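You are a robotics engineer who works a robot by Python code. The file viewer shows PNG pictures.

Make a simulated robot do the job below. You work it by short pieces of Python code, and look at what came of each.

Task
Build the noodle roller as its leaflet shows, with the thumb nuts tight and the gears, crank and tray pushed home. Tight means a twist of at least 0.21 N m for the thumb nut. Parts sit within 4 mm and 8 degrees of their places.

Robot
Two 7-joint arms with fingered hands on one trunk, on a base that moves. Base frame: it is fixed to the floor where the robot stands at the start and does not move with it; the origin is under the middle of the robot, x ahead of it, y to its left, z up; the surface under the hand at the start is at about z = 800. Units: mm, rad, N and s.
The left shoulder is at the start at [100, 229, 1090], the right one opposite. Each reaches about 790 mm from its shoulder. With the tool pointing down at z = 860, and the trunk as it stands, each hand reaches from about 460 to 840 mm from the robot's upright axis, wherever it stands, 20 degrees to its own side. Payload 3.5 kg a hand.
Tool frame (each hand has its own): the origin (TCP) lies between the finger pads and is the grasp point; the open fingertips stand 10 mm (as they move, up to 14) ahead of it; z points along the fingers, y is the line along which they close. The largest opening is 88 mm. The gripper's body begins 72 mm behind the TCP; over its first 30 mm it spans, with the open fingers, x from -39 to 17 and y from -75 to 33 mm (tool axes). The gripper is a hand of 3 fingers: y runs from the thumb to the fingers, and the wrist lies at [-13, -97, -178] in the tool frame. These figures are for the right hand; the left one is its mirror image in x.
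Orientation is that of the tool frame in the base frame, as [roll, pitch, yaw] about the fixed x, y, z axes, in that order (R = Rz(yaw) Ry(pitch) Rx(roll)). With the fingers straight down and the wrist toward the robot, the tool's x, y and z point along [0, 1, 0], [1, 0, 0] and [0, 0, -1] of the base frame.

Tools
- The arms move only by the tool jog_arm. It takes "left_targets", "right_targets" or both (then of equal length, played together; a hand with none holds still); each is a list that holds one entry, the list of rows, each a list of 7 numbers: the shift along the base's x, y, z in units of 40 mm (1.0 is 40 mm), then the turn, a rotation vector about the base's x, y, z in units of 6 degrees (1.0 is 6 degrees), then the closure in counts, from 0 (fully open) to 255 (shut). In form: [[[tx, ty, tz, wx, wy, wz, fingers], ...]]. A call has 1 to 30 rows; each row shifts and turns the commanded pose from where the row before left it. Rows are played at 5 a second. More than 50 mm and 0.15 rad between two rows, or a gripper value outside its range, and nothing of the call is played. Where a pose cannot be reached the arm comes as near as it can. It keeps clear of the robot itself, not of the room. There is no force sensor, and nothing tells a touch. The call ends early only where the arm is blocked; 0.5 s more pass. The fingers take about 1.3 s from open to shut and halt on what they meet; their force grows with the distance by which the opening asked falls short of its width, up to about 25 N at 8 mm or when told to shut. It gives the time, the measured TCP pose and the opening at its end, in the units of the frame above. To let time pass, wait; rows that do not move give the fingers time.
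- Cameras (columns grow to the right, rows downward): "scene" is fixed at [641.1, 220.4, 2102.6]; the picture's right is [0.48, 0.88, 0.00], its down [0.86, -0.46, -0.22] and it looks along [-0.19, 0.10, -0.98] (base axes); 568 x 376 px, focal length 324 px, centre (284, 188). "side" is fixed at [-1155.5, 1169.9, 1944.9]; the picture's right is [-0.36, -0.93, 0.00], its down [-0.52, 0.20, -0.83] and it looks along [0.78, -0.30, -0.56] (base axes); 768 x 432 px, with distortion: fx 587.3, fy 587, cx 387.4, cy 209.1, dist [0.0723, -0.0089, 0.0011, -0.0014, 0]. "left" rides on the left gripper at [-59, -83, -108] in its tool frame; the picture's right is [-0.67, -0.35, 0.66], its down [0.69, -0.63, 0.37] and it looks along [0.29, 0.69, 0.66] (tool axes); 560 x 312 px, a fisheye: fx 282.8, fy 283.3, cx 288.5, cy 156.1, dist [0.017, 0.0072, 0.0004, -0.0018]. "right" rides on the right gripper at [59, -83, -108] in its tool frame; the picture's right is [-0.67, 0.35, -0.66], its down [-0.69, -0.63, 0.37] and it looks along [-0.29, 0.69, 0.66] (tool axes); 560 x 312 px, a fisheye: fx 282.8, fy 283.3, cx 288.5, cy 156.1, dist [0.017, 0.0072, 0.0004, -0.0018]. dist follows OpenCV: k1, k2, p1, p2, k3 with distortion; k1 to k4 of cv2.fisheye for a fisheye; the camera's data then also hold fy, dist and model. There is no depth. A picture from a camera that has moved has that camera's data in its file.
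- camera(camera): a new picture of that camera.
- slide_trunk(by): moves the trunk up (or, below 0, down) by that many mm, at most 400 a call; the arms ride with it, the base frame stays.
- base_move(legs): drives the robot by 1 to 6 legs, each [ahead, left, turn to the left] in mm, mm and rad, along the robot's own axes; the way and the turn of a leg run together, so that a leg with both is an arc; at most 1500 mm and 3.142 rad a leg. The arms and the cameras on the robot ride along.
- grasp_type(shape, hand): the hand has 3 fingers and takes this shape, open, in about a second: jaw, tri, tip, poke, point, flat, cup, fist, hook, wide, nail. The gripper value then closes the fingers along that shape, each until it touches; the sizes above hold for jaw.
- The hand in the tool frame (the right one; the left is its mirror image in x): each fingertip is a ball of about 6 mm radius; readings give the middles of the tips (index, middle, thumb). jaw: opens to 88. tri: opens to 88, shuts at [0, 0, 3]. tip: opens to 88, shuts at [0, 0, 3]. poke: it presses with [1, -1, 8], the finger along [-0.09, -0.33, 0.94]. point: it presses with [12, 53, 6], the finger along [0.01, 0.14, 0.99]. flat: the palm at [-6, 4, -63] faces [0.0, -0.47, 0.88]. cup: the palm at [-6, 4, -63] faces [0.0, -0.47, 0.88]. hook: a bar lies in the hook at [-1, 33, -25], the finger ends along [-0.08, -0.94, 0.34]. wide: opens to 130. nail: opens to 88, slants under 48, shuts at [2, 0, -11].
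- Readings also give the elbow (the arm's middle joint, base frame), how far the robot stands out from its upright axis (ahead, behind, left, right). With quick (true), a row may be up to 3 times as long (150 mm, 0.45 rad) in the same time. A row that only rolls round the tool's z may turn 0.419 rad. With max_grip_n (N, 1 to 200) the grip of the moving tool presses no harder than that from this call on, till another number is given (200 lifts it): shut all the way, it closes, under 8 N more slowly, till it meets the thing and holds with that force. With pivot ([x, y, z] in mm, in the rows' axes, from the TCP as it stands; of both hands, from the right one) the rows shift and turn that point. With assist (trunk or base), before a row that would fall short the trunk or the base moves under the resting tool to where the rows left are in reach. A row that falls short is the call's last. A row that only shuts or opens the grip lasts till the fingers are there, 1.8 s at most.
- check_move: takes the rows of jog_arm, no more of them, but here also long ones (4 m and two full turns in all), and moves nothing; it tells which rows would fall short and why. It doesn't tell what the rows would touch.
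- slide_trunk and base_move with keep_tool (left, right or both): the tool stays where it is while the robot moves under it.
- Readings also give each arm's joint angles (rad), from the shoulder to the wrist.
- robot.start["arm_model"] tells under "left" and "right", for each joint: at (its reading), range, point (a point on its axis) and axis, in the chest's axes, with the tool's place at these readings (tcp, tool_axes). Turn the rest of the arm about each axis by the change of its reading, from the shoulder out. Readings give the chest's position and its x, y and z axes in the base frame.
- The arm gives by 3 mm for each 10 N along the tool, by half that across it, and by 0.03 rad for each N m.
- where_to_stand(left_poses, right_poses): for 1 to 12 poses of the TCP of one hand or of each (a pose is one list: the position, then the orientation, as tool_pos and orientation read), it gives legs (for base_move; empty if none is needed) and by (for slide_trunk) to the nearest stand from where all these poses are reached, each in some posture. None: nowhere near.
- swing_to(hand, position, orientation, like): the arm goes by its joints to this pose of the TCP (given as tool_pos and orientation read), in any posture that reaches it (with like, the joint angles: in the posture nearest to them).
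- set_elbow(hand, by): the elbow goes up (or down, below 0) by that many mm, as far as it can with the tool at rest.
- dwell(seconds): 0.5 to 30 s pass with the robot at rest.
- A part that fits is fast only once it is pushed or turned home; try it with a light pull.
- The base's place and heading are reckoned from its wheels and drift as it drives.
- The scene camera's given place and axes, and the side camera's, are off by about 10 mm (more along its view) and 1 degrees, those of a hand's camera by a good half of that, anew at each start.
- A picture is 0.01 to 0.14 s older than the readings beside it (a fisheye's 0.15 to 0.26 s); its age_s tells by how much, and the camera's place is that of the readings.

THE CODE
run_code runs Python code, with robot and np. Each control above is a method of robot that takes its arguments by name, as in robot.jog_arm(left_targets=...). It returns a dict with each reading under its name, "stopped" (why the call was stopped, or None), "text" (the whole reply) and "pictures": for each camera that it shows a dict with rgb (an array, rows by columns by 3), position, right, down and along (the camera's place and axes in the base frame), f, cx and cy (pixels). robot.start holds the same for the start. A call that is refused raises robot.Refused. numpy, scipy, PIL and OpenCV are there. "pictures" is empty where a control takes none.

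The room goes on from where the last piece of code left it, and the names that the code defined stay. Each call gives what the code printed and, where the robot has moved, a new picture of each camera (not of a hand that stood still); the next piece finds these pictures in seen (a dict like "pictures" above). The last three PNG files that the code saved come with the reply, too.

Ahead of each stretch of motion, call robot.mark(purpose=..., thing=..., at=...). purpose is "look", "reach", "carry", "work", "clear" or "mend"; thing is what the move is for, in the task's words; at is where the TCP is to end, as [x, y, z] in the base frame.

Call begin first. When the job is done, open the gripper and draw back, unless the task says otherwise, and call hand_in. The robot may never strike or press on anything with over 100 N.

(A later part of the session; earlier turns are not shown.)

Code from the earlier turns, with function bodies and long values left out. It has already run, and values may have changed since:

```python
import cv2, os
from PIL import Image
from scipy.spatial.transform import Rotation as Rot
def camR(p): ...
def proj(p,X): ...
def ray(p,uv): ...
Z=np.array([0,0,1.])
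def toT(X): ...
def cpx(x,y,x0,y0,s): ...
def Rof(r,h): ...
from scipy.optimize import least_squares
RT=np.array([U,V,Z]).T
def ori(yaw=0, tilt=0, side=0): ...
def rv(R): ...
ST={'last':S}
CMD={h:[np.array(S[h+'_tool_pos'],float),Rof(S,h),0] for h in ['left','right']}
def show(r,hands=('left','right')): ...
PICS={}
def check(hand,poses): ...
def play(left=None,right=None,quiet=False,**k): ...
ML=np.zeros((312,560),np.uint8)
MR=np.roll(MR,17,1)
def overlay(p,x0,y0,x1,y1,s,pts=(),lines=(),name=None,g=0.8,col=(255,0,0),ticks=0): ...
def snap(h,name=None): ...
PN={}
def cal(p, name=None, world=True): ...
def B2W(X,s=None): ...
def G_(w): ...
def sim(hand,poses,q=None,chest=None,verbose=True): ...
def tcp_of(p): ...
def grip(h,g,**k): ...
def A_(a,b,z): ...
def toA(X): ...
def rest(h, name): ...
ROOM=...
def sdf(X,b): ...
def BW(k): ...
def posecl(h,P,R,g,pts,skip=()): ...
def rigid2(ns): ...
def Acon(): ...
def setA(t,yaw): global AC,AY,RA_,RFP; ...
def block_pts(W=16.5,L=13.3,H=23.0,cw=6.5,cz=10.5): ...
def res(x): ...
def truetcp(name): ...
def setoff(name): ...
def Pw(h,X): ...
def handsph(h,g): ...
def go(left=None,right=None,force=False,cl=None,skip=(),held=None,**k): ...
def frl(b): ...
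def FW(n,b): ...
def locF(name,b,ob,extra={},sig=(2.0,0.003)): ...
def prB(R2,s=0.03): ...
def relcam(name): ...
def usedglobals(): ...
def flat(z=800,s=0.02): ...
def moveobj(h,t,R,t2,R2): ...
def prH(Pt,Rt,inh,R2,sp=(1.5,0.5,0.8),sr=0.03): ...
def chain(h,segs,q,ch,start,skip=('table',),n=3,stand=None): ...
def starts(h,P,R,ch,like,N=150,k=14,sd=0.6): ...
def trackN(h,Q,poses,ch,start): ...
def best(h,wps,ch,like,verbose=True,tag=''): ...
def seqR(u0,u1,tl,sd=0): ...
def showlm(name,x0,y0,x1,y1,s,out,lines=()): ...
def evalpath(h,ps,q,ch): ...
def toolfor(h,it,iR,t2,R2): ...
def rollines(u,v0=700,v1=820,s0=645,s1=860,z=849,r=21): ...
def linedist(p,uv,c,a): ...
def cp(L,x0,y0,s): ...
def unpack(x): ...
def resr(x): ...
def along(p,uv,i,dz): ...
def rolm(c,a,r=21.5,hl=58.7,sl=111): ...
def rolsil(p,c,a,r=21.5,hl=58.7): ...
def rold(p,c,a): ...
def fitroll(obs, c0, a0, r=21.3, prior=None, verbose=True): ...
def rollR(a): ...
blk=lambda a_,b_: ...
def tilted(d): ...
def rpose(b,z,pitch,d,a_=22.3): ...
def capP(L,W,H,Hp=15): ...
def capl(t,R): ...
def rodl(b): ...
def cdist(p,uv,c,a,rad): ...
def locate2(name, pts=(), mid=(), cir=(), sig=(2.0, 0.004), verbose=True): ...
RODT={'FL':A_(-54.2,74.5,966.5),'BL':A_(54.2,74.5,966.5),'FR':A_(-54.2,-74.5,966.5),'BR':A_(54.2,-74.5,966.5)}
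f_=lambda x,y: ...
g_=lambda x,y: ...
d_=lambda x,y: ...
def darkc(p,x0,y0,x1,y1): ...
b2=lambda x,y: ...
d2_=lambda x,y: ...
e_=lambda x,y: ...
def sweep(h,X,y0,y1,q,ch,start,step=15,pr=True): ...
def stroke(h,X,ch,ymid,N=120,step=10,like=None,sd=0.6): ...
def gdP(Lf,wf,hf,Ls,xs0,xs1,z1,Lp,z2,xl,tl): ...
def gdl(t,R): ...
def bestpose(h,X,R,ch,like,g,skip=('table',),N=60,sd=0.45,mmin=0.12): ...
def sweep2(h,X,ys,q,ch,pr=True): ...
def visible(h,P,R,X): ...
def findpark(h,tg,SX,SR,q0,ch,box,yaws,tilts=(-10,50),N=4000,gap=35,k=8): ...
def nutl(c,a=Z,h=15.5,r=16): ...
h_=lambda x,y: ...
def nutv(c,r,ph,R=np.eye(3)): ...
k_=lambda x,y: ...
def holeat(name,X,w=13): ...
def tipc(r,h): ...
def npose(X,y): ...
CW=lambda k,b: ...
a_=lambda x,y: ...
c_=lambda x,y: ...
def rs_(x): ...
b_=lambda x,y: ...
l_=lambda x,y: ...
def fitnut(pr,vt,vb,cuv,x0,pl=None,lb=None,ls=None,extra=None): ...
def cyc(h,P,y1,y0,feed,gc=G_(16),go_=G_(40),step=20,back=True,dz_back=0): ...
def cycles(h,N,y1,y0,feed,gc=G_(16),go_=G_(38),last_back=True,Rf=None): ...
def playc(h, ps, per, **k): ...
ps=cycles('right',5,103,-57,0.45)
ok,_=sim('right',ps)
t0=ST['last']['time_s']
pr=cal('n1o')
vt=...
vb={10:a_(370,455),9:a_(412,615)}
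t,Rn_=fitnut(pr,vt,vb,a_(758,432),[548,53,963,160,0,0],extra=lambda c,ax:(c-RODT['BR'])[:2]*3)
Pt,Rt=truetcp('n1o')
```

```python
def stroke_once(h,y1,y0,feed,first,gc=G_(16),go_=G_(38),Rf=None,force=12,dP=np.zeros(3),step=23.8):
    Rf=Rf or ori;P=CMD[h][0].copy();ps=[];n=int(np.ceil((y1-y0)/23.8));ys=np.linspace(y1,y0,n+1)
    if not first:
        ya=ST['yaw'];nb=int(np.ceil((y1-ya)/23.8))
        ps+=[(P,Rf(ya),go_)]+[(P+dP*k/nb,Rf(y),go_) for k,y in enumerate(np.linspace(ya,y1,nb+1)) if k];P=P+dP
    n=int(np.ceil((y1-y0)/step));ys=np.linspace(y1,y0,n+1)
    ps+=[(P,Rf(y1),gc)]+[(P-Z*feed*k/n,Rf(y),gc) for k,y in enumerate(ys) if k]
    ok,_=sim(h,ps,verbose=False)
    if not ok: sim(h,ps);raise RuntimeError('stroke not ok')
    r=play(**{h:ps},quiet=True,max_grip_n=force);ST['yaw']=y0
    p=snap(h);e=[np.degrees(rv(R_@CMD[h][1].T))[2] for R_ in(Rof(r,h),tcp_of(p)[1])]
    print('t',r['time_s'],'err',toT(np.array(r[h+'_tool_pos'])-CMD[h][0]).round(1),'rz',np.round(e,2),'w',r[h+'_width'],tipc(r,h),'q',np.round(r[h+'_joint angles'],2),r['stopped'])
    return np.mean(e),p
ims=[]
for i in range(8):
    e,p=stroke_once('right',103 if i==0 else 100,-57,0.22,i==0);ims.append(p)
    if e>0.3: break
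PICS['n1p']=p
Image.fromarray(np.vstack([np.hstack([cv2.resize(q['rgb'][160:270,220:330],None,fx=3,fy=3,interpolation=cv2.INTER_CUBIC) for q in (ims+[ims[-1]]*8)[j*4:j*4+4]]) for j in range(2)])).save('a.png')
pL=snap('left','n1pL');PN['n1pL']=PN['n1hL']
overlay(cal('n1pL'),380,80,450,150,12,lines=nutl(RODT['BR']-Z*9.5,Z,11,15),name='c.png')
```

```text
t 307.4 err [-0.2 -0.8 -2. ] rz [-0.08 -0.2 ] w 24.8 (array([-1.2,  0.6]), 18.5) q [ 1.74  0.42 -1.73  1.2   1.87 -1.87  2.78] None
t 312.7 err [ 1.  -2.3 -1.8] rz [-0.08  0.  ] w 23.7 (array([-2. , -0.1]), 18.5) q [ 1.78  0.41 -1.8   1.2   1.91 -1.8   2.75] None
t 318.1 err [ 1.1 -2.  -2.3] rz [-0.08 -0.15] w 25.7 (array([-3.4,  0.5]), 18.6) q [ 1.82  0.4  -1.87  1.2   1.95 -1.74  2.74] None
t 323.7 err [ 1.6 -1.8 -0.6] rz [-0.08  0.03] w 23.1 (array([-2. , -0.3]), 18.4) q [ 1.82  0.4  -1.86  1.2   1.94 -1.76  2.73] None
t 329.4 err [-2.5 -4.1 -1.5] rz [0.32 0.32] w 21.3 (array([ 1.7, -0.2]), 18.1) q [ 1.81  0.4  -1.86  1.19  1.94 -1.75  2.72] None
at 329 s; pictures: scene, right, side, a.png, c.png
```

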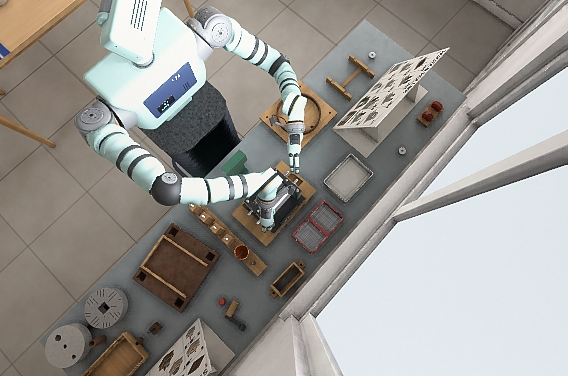

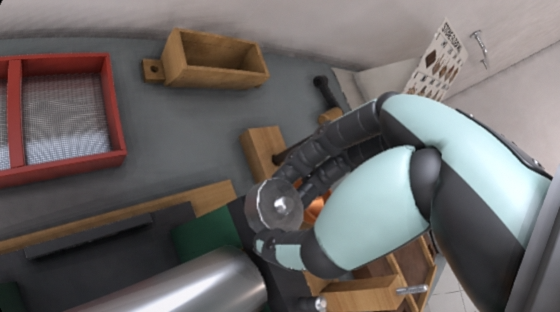

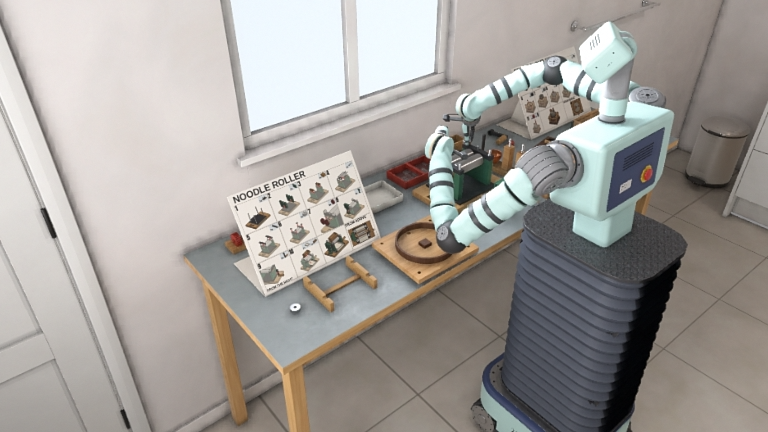

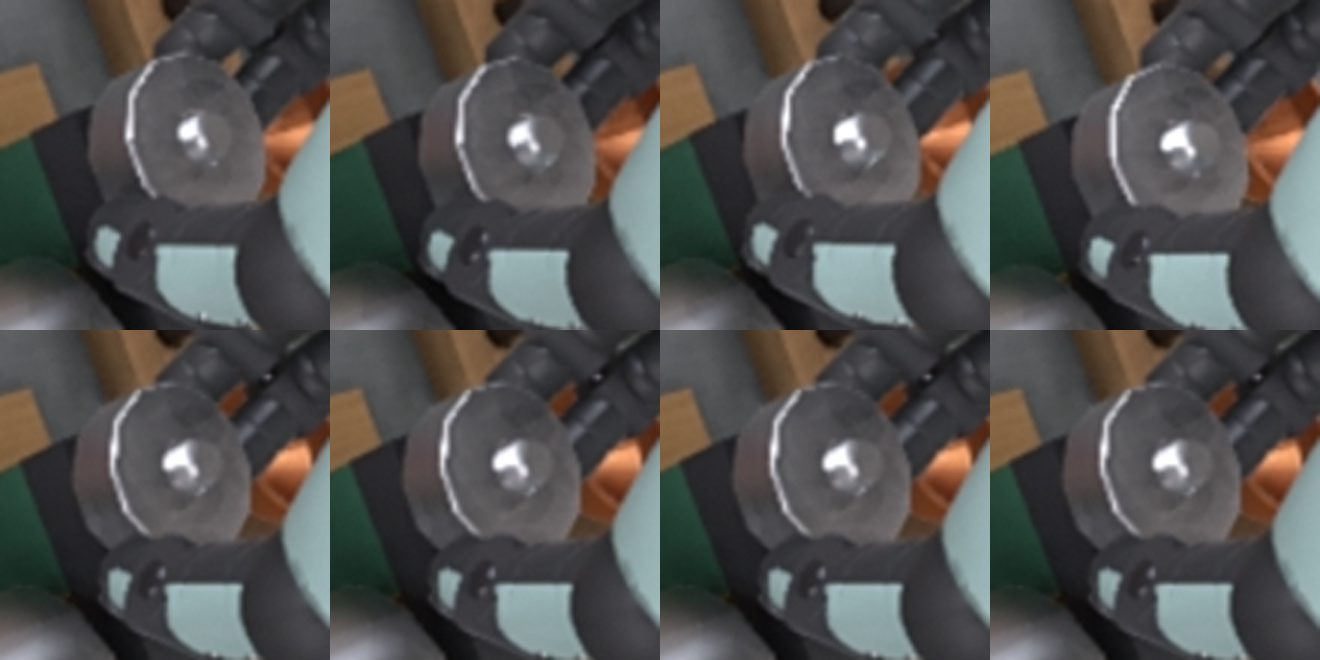

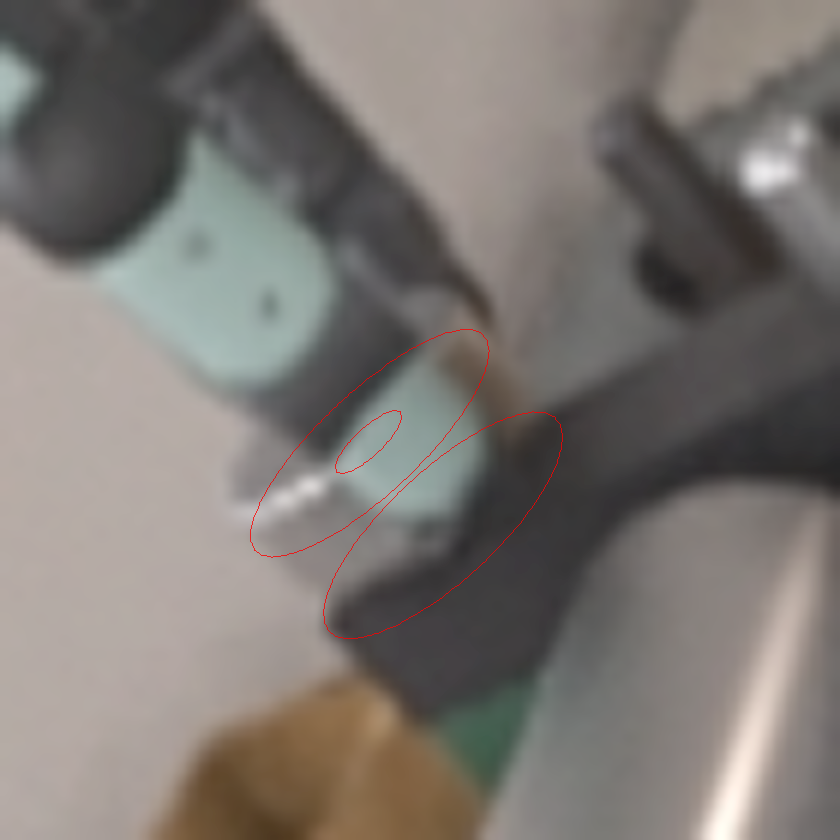

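```python
h='right';P=CMD[h][0].copy()
ps=[(P,ori(-57),G_(38)),(P,ori(-35),G_(38)),(P,ori(-13),G_(38))]
r=play(right=ps,max_grip_n=19)
p0=snap(h,'n1q0');print('free rz',[np.degrees(rv(R_@CMD[h][1].T)).round(2) for R_ in(Rof(r,h),tcp_of(p0)[1])])
ps=[(P,ori(-13),255)]+[(P,ori(y),255) for y in(-19,-25,-31,-37,-43)]
r=play(right=ps,max_grip_n=19);ST['yaw']=-43;print(r['right_fingertips'],tipc(r,h))
p1=snap(h,'n1q1');print('rz',[np.degrees(rv(R_@CMD[h][1].T)).round(2) for R_ in(Rof(r,h),tcp_of(p1)[1])])
overlay(cal('n1q0'),210,155,330,270,8,name='a.png',ticks=10,g=0.75)
overlay(cal('n1q1'),210,155,330,270,8,name='b.png',ticks=10,g=0.75)
```

```text
t 331.3 stopped None base [-73.6, 111.5, 0.324] chest [-77.4, 111.0, 1201.9]
right T [547.3  50.5 961. ] err [ 0.2 -2.7 -1.1] rot err [-0.11 -0.48  0.04] w 36.9 elb [ 314. -168. 1256.] q [ 1.74  0.66 -1.77  1.54  1.41 -1.31  2.08]
free rz [array([ 0.05, -0.49,  0.04]), array([-0.02, -0.58, -0.01])]
t 333.4 stopped None base [-73.6, 111.6, 0.324] chest [-76.4, 114.9, 1200.6]
right T [549.4  53.1 960.4] err [ 2.4 -0.1 -1.7] rot err [-0.22 -0.23  0.25] w 19.0 elb [ 320. -110. 1259.] q [ 1.79  0.48 -1.83  1.34  1.74 -1.62  2.55]
[[7.5, 15.3, 3.1], [-10.6, 17.4, 2.7], [-4.6, -17.1, 1.8]] (array([-3.3,  0.9]), 18.0)
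rz [array([-0.13, -0.29,  0.25]), array([-0.07, -0.26,  0.32])]
at 333 s; pictures: scene, right, side, a.png, b.png
```

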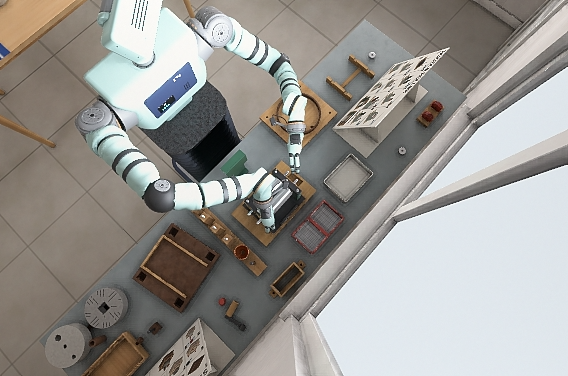

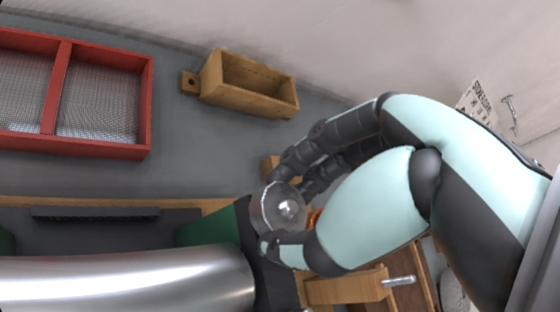

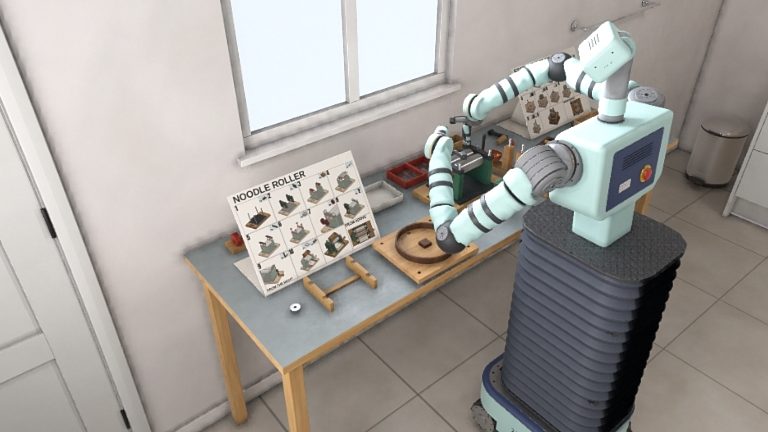

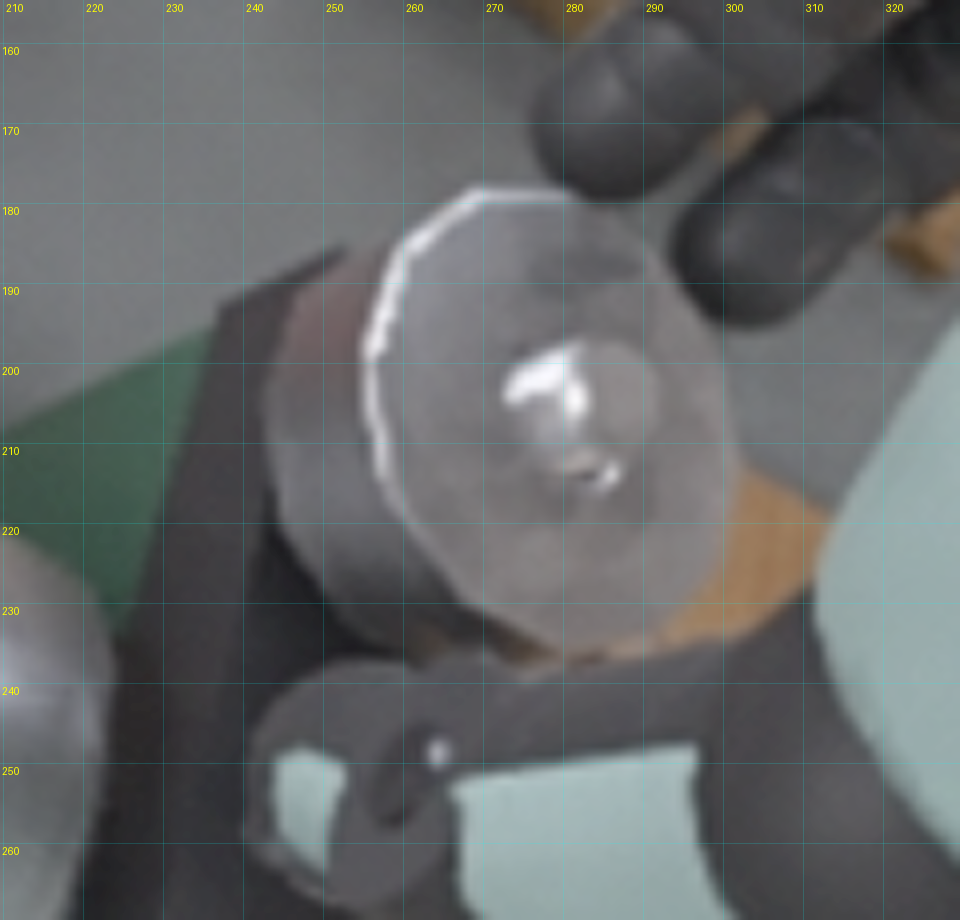

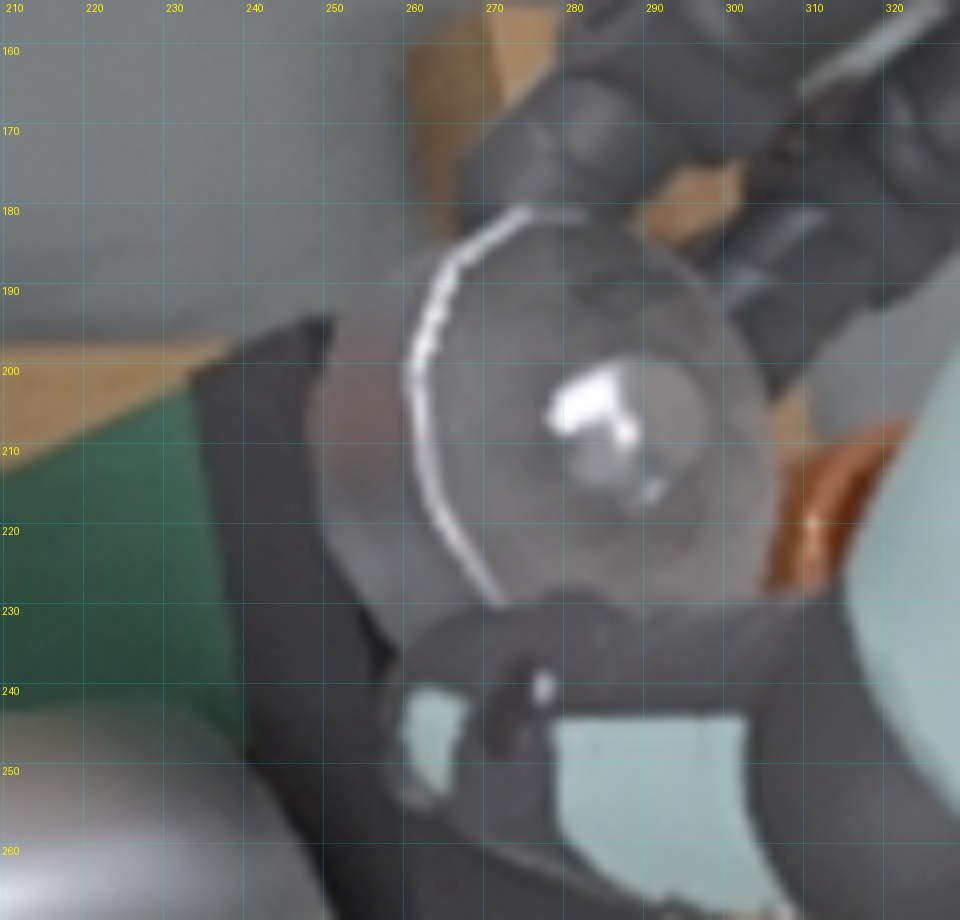

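```python
q_=lambda x,y:np.array(cpx(x,y,210,155,8))
for nm,vt,vb,cc,rt in(('n1q0',{0:q_(472,187),1:q_(572,190),4:q_(745,465),5:q_(725,570),6:q_(665,635),7:q_(565,655),8:q_(462,603),9:q_(385,497),10:q_(363,360),11:q_(397,250)},{10:q_(262,400),9:q_(280,545)},q_(553,418),q_(618,393)),
                   ('n1q1',{0:q_(520,205),4:q_(783,478),9:q_(432,510),10:q_(407,372),11:q_(445,262)},{10:q_(305,420),9:q_(325,555)},q_(595,432),q_(662,412))):
    PN.pop(nm,None);locate2(nm,pts=[(RODT['BR'],rt,1)],sig=(2,0.001),verbose=False)
    y=-13 if nm=='n1q0' else -43
    t,Rn_=fitnut(cal(nm),vt,vb,cc,[548,53,961,y+55,0,0],extra=lambda c,ax:np.r_[(c-RODT['BR'])[:2]*1.5,ax[:2]*100])
    overlay(cal(nm),210,155,330,270,8,lines=[np.array(nutv(t,15.03,0))[[0,0]]]+nutl(t,Z,11,15),name='a.png' if y==-13 else 'b.png',g=0.75)
```

```text
[548.06  52.99 961.63  44.67  -0.17  -0.1 ] 0.64 A [ 53.85 -74.29 961.63]
[548.51  52.89 961.09  13.91  -0.02  -0.07] 0.59 A [ 54.3  -74.39 961.09]
at 333 s; pictures: a.png, b.png
```

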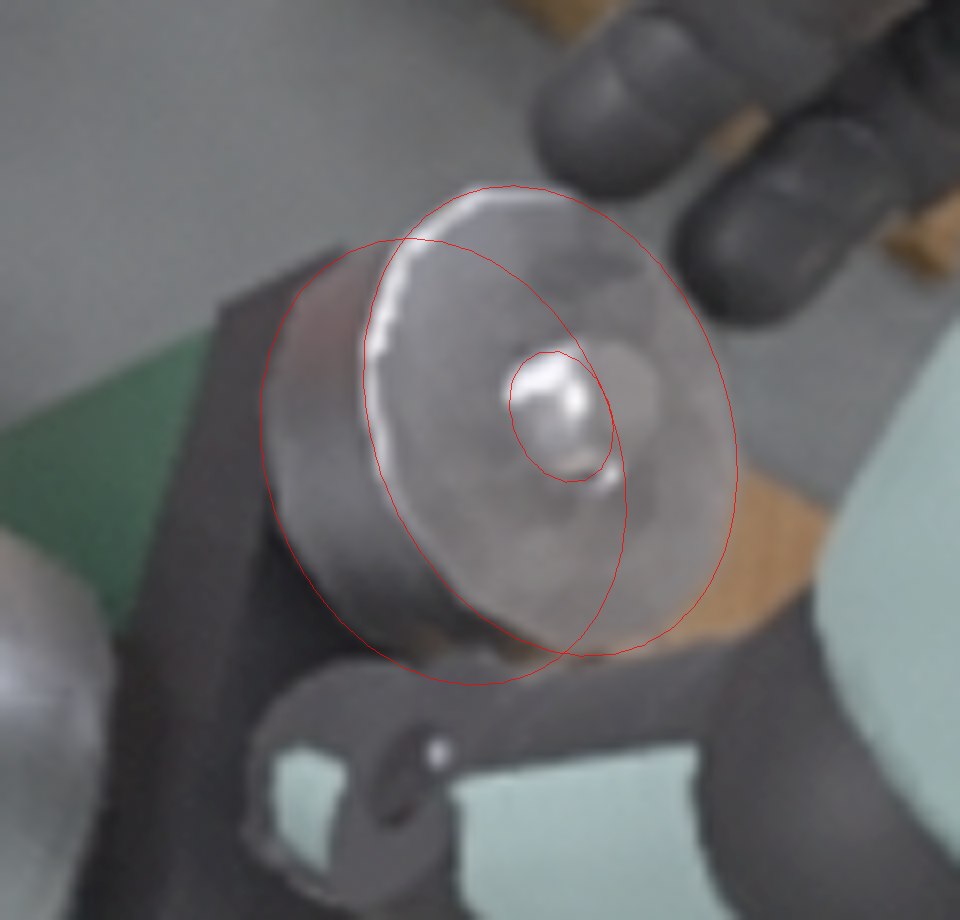

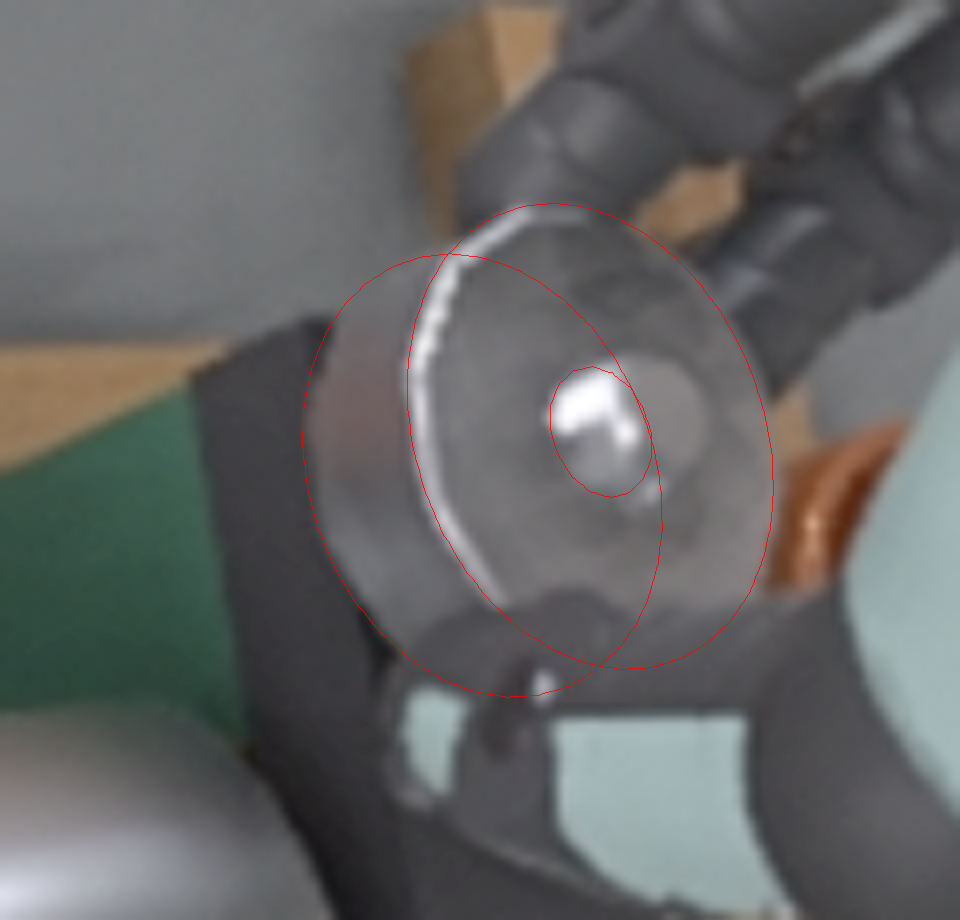

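```python
def rzs(h,n=4):
    v=[np.degrees(rv(Rof(ST['last'],h)@CMD[h][1].T))[2]]+[np.degrees(rv(tcp_of(snap(h))[1]@CMD[h][1].T))[2] for _ in range(n)]
    return np.round(v,2)
print('loaded',rzs('right'))
r=grip('right',G_(38),max_grip_n=19)
print('free',rzs('right'))
pL=snap('left','n1rL');pR=snap('right','n1r')
a=PICS['n1aL']['rgb'][0:260,380:560];b=pL['rgb'][0:260,380:560]
Image.fromarray(cv2.resize(np.hstack([a,b]),None,fx=3.5,fy=3.5,interpolation=cv2.INTER_CUBIC)).save('a.png')
print({k:v for k,v in r.items() if 'right' in k})
```

```text
loaded [0.25 0.32 0.32 0.32 0.32]
t 334.7 stopped None base [-73.6, 111.5, 0.324] chest [-77.2, 113.4, 1201.2]
right T [547.4  51.5 960.9] err [ 0.4 -1.7 -1.2] rot err [-0.22 -0.15 -0.04] w 36.9 elb [ 320. -110. 1259.] q [ 1.79  0.48 -1.83  1.33  1.75 -1.63  2.56]
[[6.3, 24.3, 4.5], [-10.3, 25.4, 3.8], [-0.4, -25.9, 1.4]]
free [-0.04 -0.04 -0.04 -0.04 -0.04]
{'right_tool_pos': [502.0, 224.3, 960.9], 'right_orientation': [3.137, 0.001, 1.146], 'right_width': 36.9, 'right_shape': 'jaw', 'right_fingertips': [[6.3, 24.3, 4.5], [-10.3, 25.4, 3.8], [-0.4, -25.9, 1.4]], 'right_joint angles': [1.792, 0.48, -1.831, 1.333, 1.749, -1.63, 2.555], 'right_elbow': [338.5, -1.5, 1259.2], "right joints allow a turn about the tool's z of": [0.873, -2.793]}
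at 335 s; pictures: scene, right, side, a.png
```

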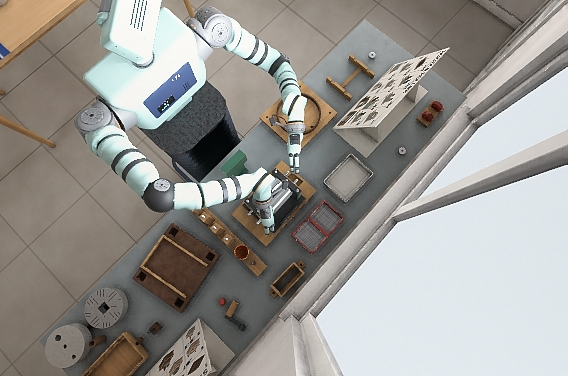

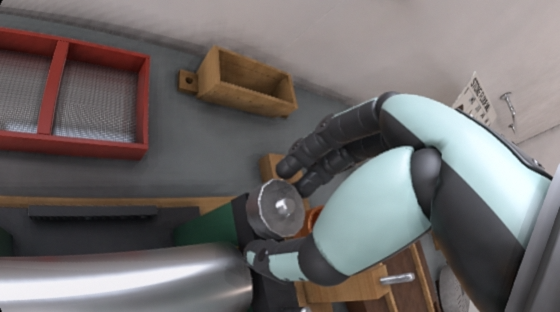

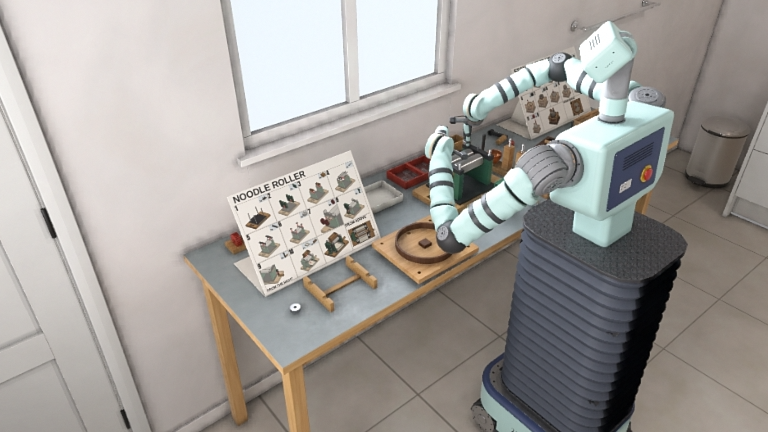

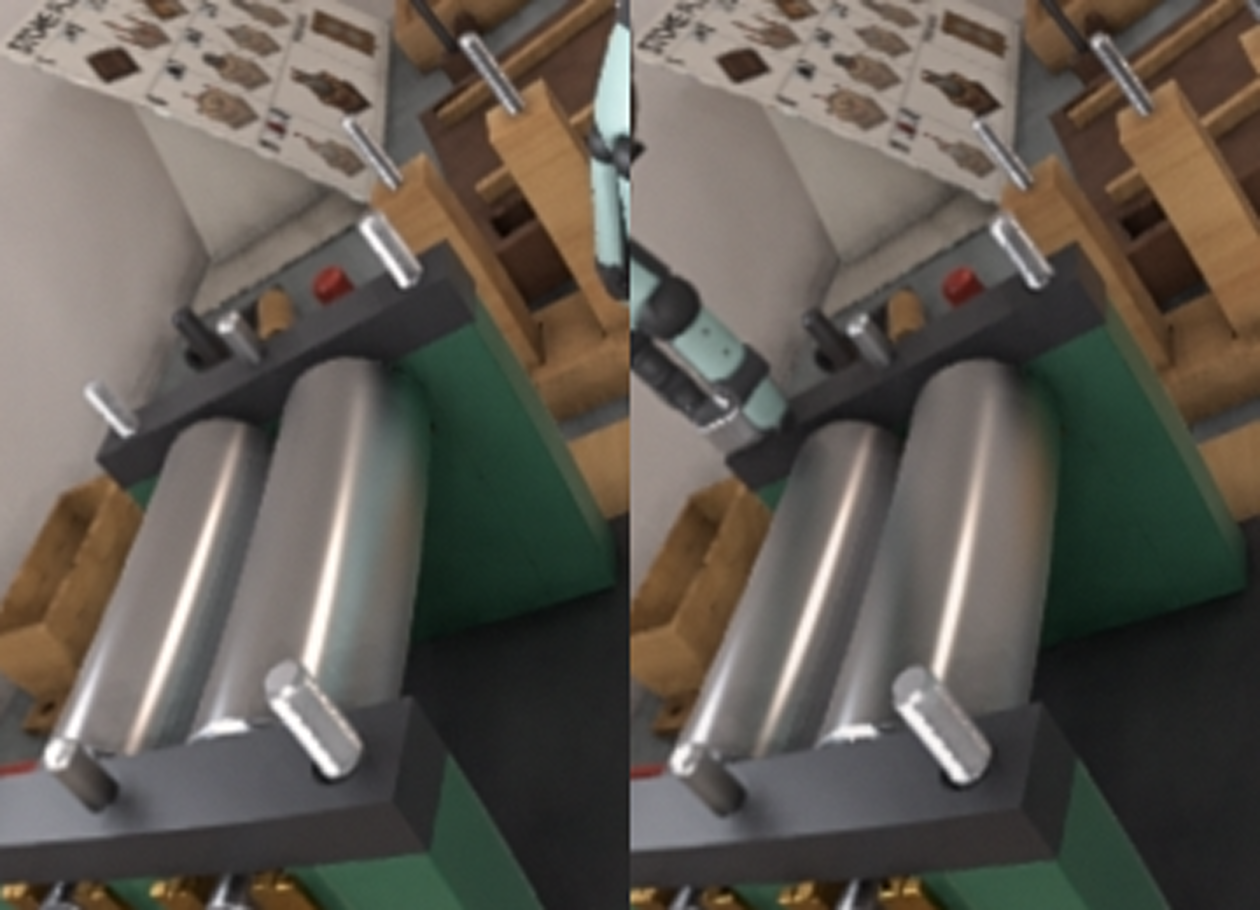

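```python
h='right';P=CMD[h][0]-Z*2.0
ps=[(P,ori(y),G_(38)) for y in np.linspace(-43,32,5)[1:]]+[(P,ori(32),255)]+[(P,ori(y),255) for y in np.linspace(32,-8,6)[1:]]
sim(h,ps)
r=play(right=ps,max_grip_n=200);print(r['right_fingertips'],tipc(r,h),rzs(h,1))
p1=snap(h,'n1s1')
overlay(cal('n1s1'),210,155,330,270,8,name='a.png',ticks=10,g=0.75)
```

```text
right ok rows 10 min margin 0.75 j7 row 0 err 0.0 camgap 100 max dq 0.58 elbow zmin 1239 end elb [ 313. -172. 1252.] q [ 1.71  0.68 -1.75  1.54  1.38 -1.24  1.96]
Traceback (most recent call last):
  File "code241", line 4, in <module>
    r=play(right=ps,max_grip_n=200);print(r['right_fingertips'],tipc(r,h),rzs(h,1))
  File "code9", line 55, in play
    r=robot.jog_arm(**a,**k);ST['last']=r
Refused: row 1 steps farther than a row can; nothing moved
at 335 s; pictures: scene, side
```

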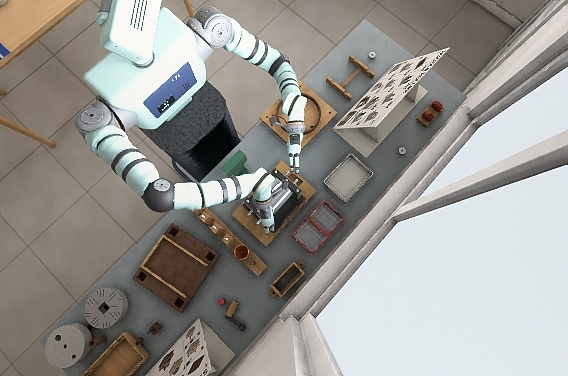

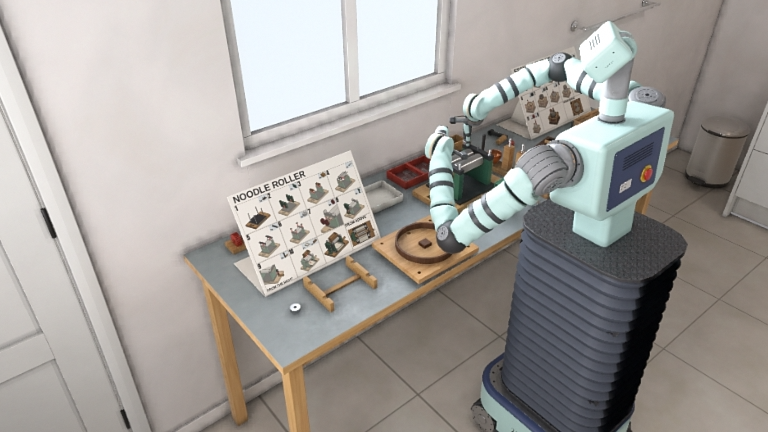

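```python
h='right';P0_=CMD[h][0].copy();P=P0_-Z*2.0
ps=[(P0_-Z*0.5*k,ori(y),G_(38)) for k,y in enumerate(np.linspace(-43,32,5)) if k]+[(P,ori(32),255)]+[(P,ori(y),255) for y in np.linspace(32,-8,6)[1:]]
r=play(right=ps,max_grip_n=200);print(r['right_fingertips'],tipc(r,h),rzs(h,1))
p1=snap(h,'n1s1')
overlay(cal('n1s1'),210,155,330,270,8,name='a.png',ticks=10,g=0.75)
```

```text
t 338.0 stopped None base [-73.6, 111.6, 0.324] chest [-73.5, 111.9, 1195.6]
right T [547.4  51.  958.9] err [ 0.4 -2.2 -1.2] rot err [ 0.08 -0.28  0.03] w 17.8 elb [ 312. -179. 1253.] q [ 1.74  0.7  -1.76  1.57  1.38 -1.25  1.99]
[[8.1, 14.4, 2.7], [-9.3, 15.8, 3.1], [-7.8, -15.6, 0.8]] (array([-1.8,  0.4]), 17.1) [0.03 0.07]
at 338 s; pictures: scene, right, side, a.png
```

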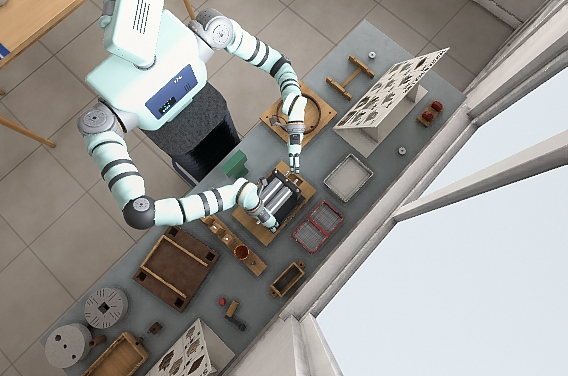

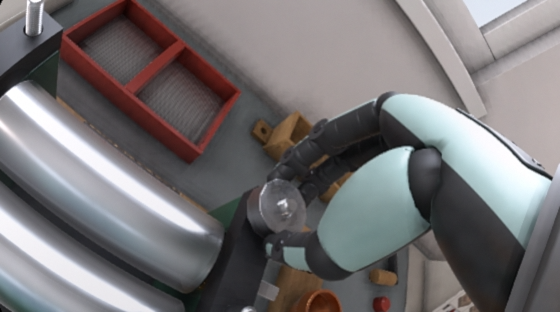

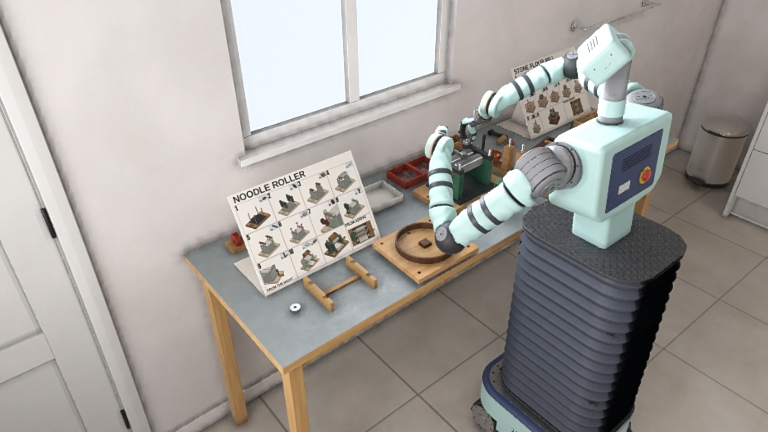

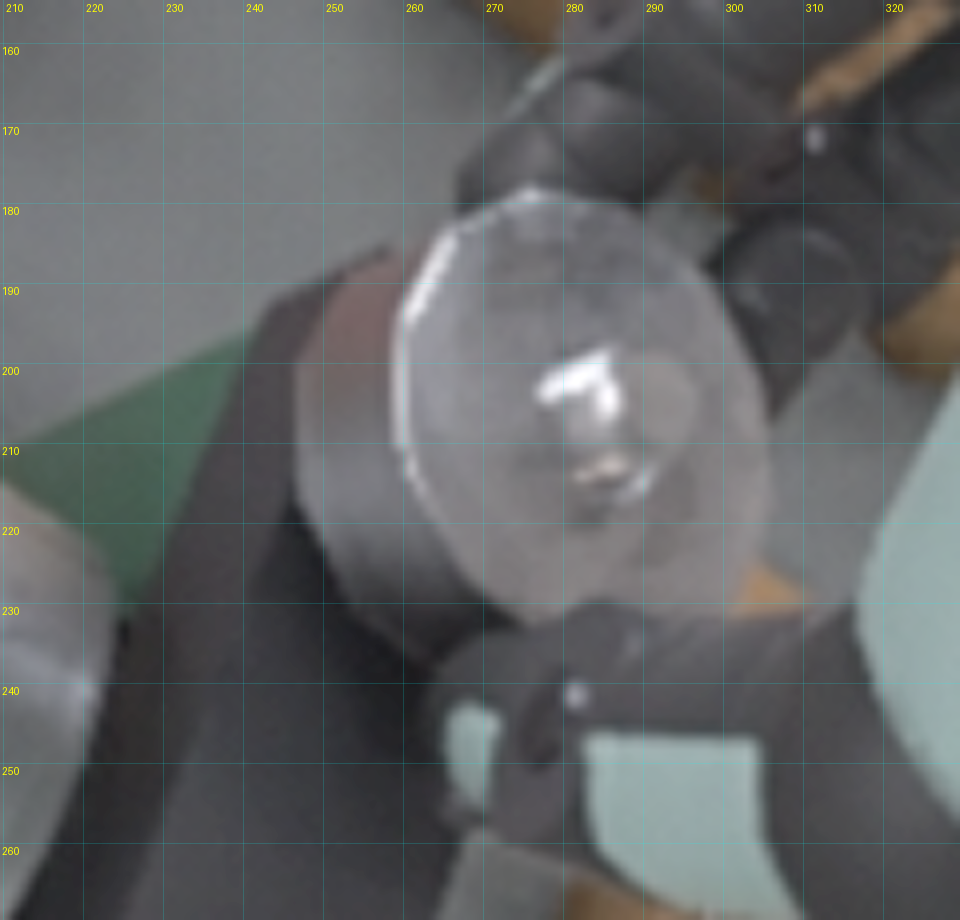

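```python
nm='n1s1';PN.pop(nm,None);locate2(nm,pts=[(RODT['BR'],q_(652,402),1)],sig=(2,0.001),verbose=False)
t,Rn_=fitnut(cal(nm),{0:q_(532,186),1:q_(630,200),4:q_(773,465),9:q_(402,478),10:q_(392,330),11:q_(447,228)},{10:q_(297,370),9:q_(300,505),8:q_(352,615)},q_(585,420),[548,53,961,45,0,0],extra=lambda c,ax:np.r_[(c-RODT['BR'])[:2]*1.5,ax[:2]*100])
```

```text
[548.61  53.2  961.42  42.96   0.02  -0.57] 1.01 A [ 54.41 -74.1  961.42]
at 338 s; pictures: none, as the robot has not moved
```

```python
rl=ST['last'];pl_=snap('right')
r=grip('right',G_(38),max_grip_n=200);pf_=snap('right')
for a,b in((Rof(rl,'right'),Rof(r,'right')),(tcp_of(pl_)[1],tcp_of(pf_)[1])): print(np.degrees(RT.T@rv(a@b.T)).round(2))
print(np.round(np.array(rl['right_joint angles'])-np.array(r['right_joint angles']),4),rl['right_orientation'],r['right_orientation'])
print(np.round(rl['chest axes'],4),np.round(r['chest axes'],4))
PICS['n1s2']=pf_;PICS['n1s1b']=pl_
Image.fromarray(np.vstack([cv2.resize(q['rgb'],None,fx=2,fy=2,interpolation=cv2.INTER_CUBIC) for q in(pl_,pf_)])).save('a.png')
```

```text
t 339.5 stopped None base [-73.6, 111.6, 0.324] chest [-75.3, 113.0, 1196.2]
right T [547.5  50.3 958.1] err [ 0.5 -2.9 -2. ] rot err [ 0.02 -0.27 -0.15] w 39.0 elb [ 313. -175. 1253.] q [ 1.74  0.7  -1.76  1.57  1.38 -1.26  1.99]
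[[4.9, 25.0, 2.8], [-8.9, 25.0, 4.1], [-1.0, -26.5, 2.6]]
[ 0.06 -0.01  0.17]
[ 0.09 -0.12  0.22]
[-0.001  0.003  0.001  0.003 -0.009  0.006 -0.004] [3.137, -0.002, 1.758] [3.137, -0.001, 1.755]
[[ 0.9434  0.318  -0.0944]
 [-0.3195  0.9476 -0.0003]
 [ 0.0893  0.0304  0.9955]] [[ 0.9434  0.3181 -0.0936]
 [-0.3196  0.9476 -0.0005]
 [ 0.0885  0.0304  0.9956]]
at 339 s; pictures: scene, right, side, a.png
```

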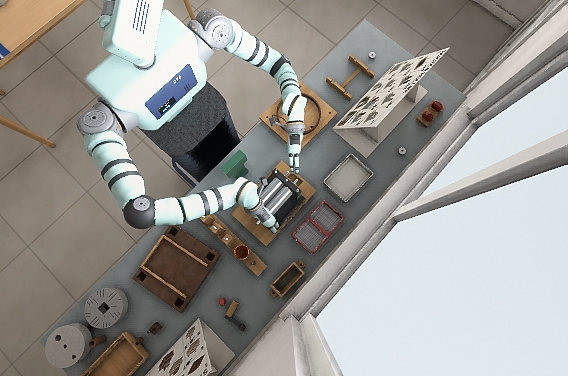

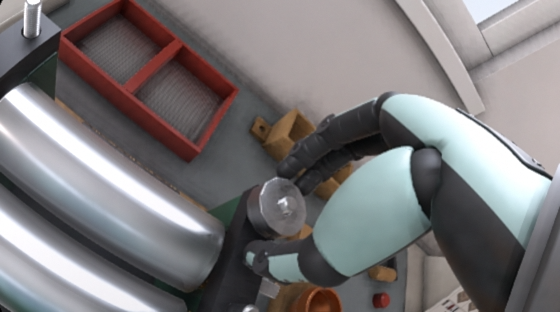

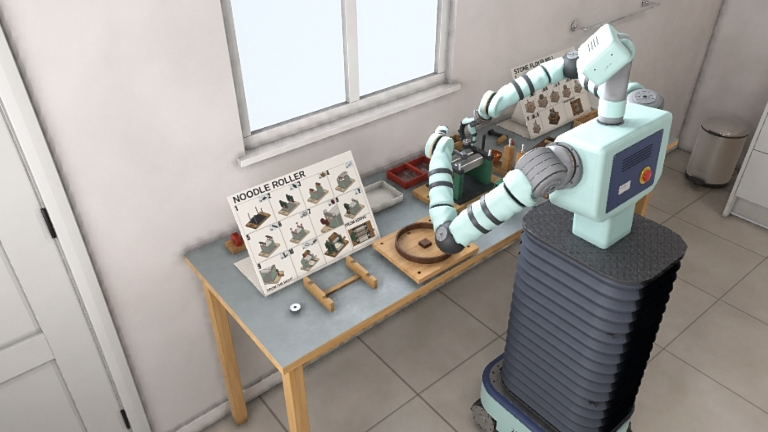

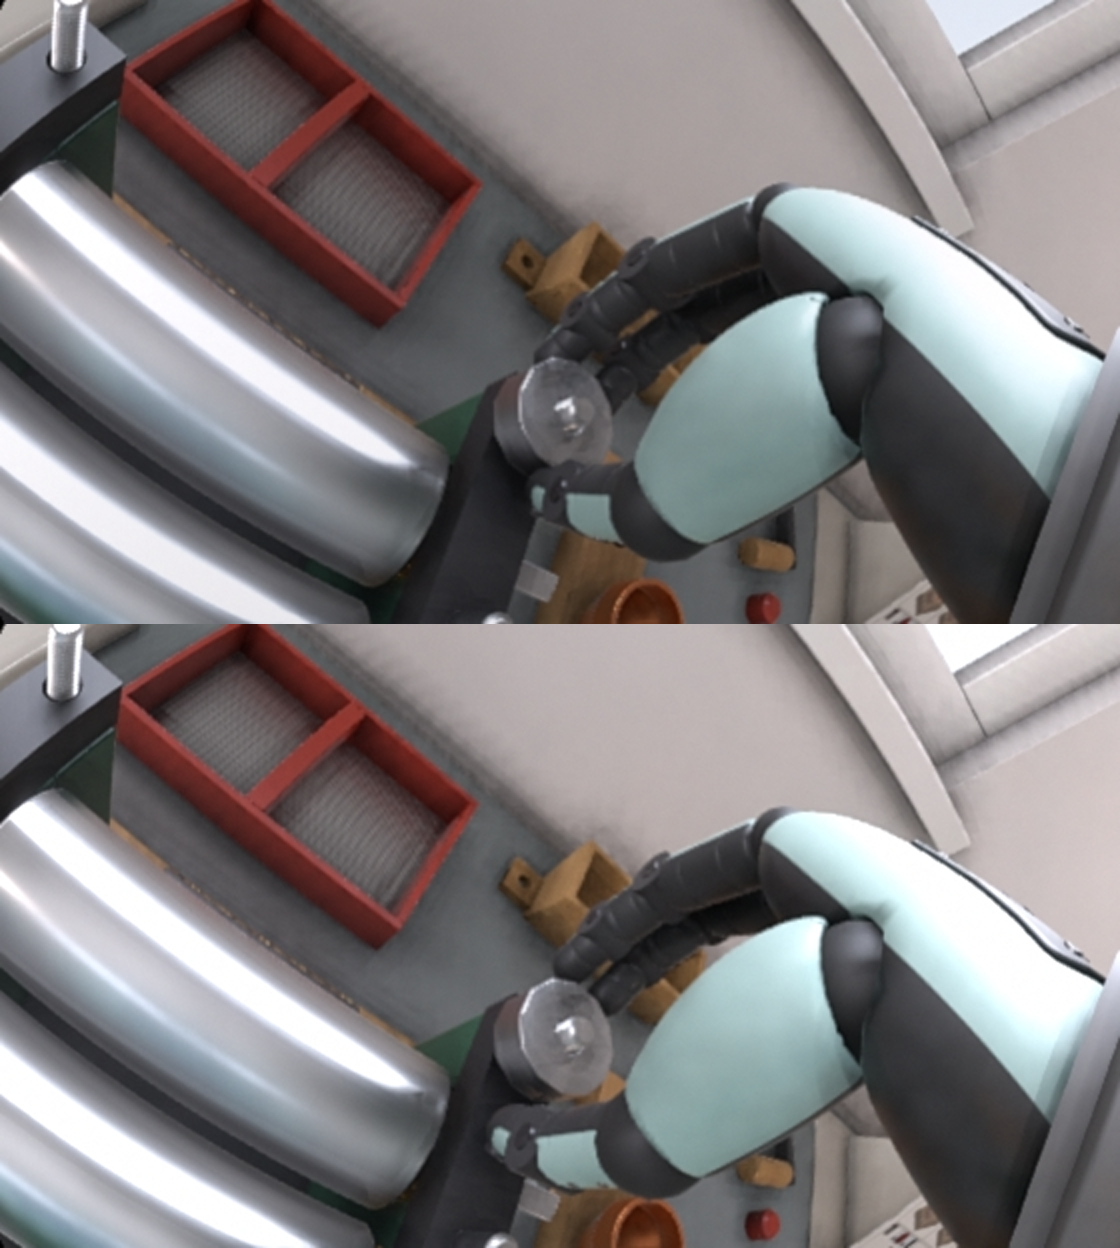

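```python
def raydepth(p,uv):
    d=ray(p,uv);o=p['position'];s=np.arange(60,1500,2.0);out=[]
    for dd in d:
        X=o+s[:,None]*dd;D=np.min([sdf(X,b) for k,b in ROOM.items()],axis=0);i=np.nonzero(D<1)[0]
        out.append(X[i[0]] if len(i) else X[-1])
    return np.array(out)
def relmove(pa,pb,h='right',draw=None):
    ga=cv2.cvtColor(pa['rgb'],cv2.COLOR_RGB2GRAY).astype(np.float32);gb=cv2.cvtColor(pb['rgb'],cv2.COLOR_RGB2GRAY).astype(np.float32)
    nz=lambda g:np.clip((np.log(g+8)-cv2.GaussianBlur(np.log(g+8),(0,0),8))*150+128,0,255).astype(np.uint8)
    ga,gb=nz(ga),nz(gb);M=cv2.dilate((MR if h=='right' else ML).astype(np.uint8),np.ones((31,31),np.uint8));M[165:250,235:325]=1
    f=cv2.goodFeaturesToTrack(ga,150,0.03,6,mask=(M==0).astype(np.uint8))
    g,st_,_=cv2.calcOpticalFlowPyrLK(ga,gb,f,None,winSize=(15,15),maxLevel=2);f2,_,_=cv2.calcOpticalFlowPyrLK(gb,ga,g,None,winSize=(15,15),maxLevel=2)
    ok=(st_.ravel()==1)&(np.linalg.norm(f2-f,axis=2).ravel()<0.2);f=f[ok,0].astype(float);g=g[ok,0].astype(float)
    p=cal(pa);X=raydepth(p,f);Pt=B2W(tcp_of(pa)[0]);b=proj(p,X)
    def rs_(x):
        D=Rot.from_rotvec(x[3:]).as_matrix();q=dict(p);q['position']=Pt+x[:3]+D@(p['position']-Pt);q['right'],q['down'],q['along']=camR(p)@D.T
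        return ((proj(q,X)-b)-(g-f)).ravel()
    s=least_squares(rs_,np.zeros(6),loss='cauchy',f_scale=0.25,x_scale=[1,1,1,.003,.003,.003]);C=np.linalg.inv(s.jac.T@s.jac)*np.median(np.abs(s.fun))**2*2.2
    print('n',len(f),'med res %.2f'%np.median(np.abs(s.fun)),'dP',toT(s.x[:3]).round(2),'drot',np.degrees(RT.T@s.x[3:]).round(2),'sd',np.degrees(np.sqrt(C[5,5])).round(3))
    return s.x
relmove(PICS['n1s2'],PICS['n1s1b']);relmove(PICS['n1s2'],PICS['n1s1']);relmove(PICS['n1r'],PICS['n1q1']);relmove(PICS['n1s1'],PICS['n1s1b'])
```

```text
n 94 med res 0.16 dP [ 1.08 -0.07 -0.4 ] drot [ 0.08 -0.03  0.93] sd 0.016
n 95 med res 0.17 dP [ 1.09 -0.06 -0.42] drot [ 0.08 -0.03  0.93] sd 0.016
n 118 med res 0.16 dP [ 1.08  1.31 -0.14] drot [0.07 0.   0.54] sd 0.018
n 142 med res 0.02 dP [-0.   -0.01 -0.  ] drot [ 0. -0.  0.] sd 0.001
at 339 s; pictures: none, as the robot has not moved
```

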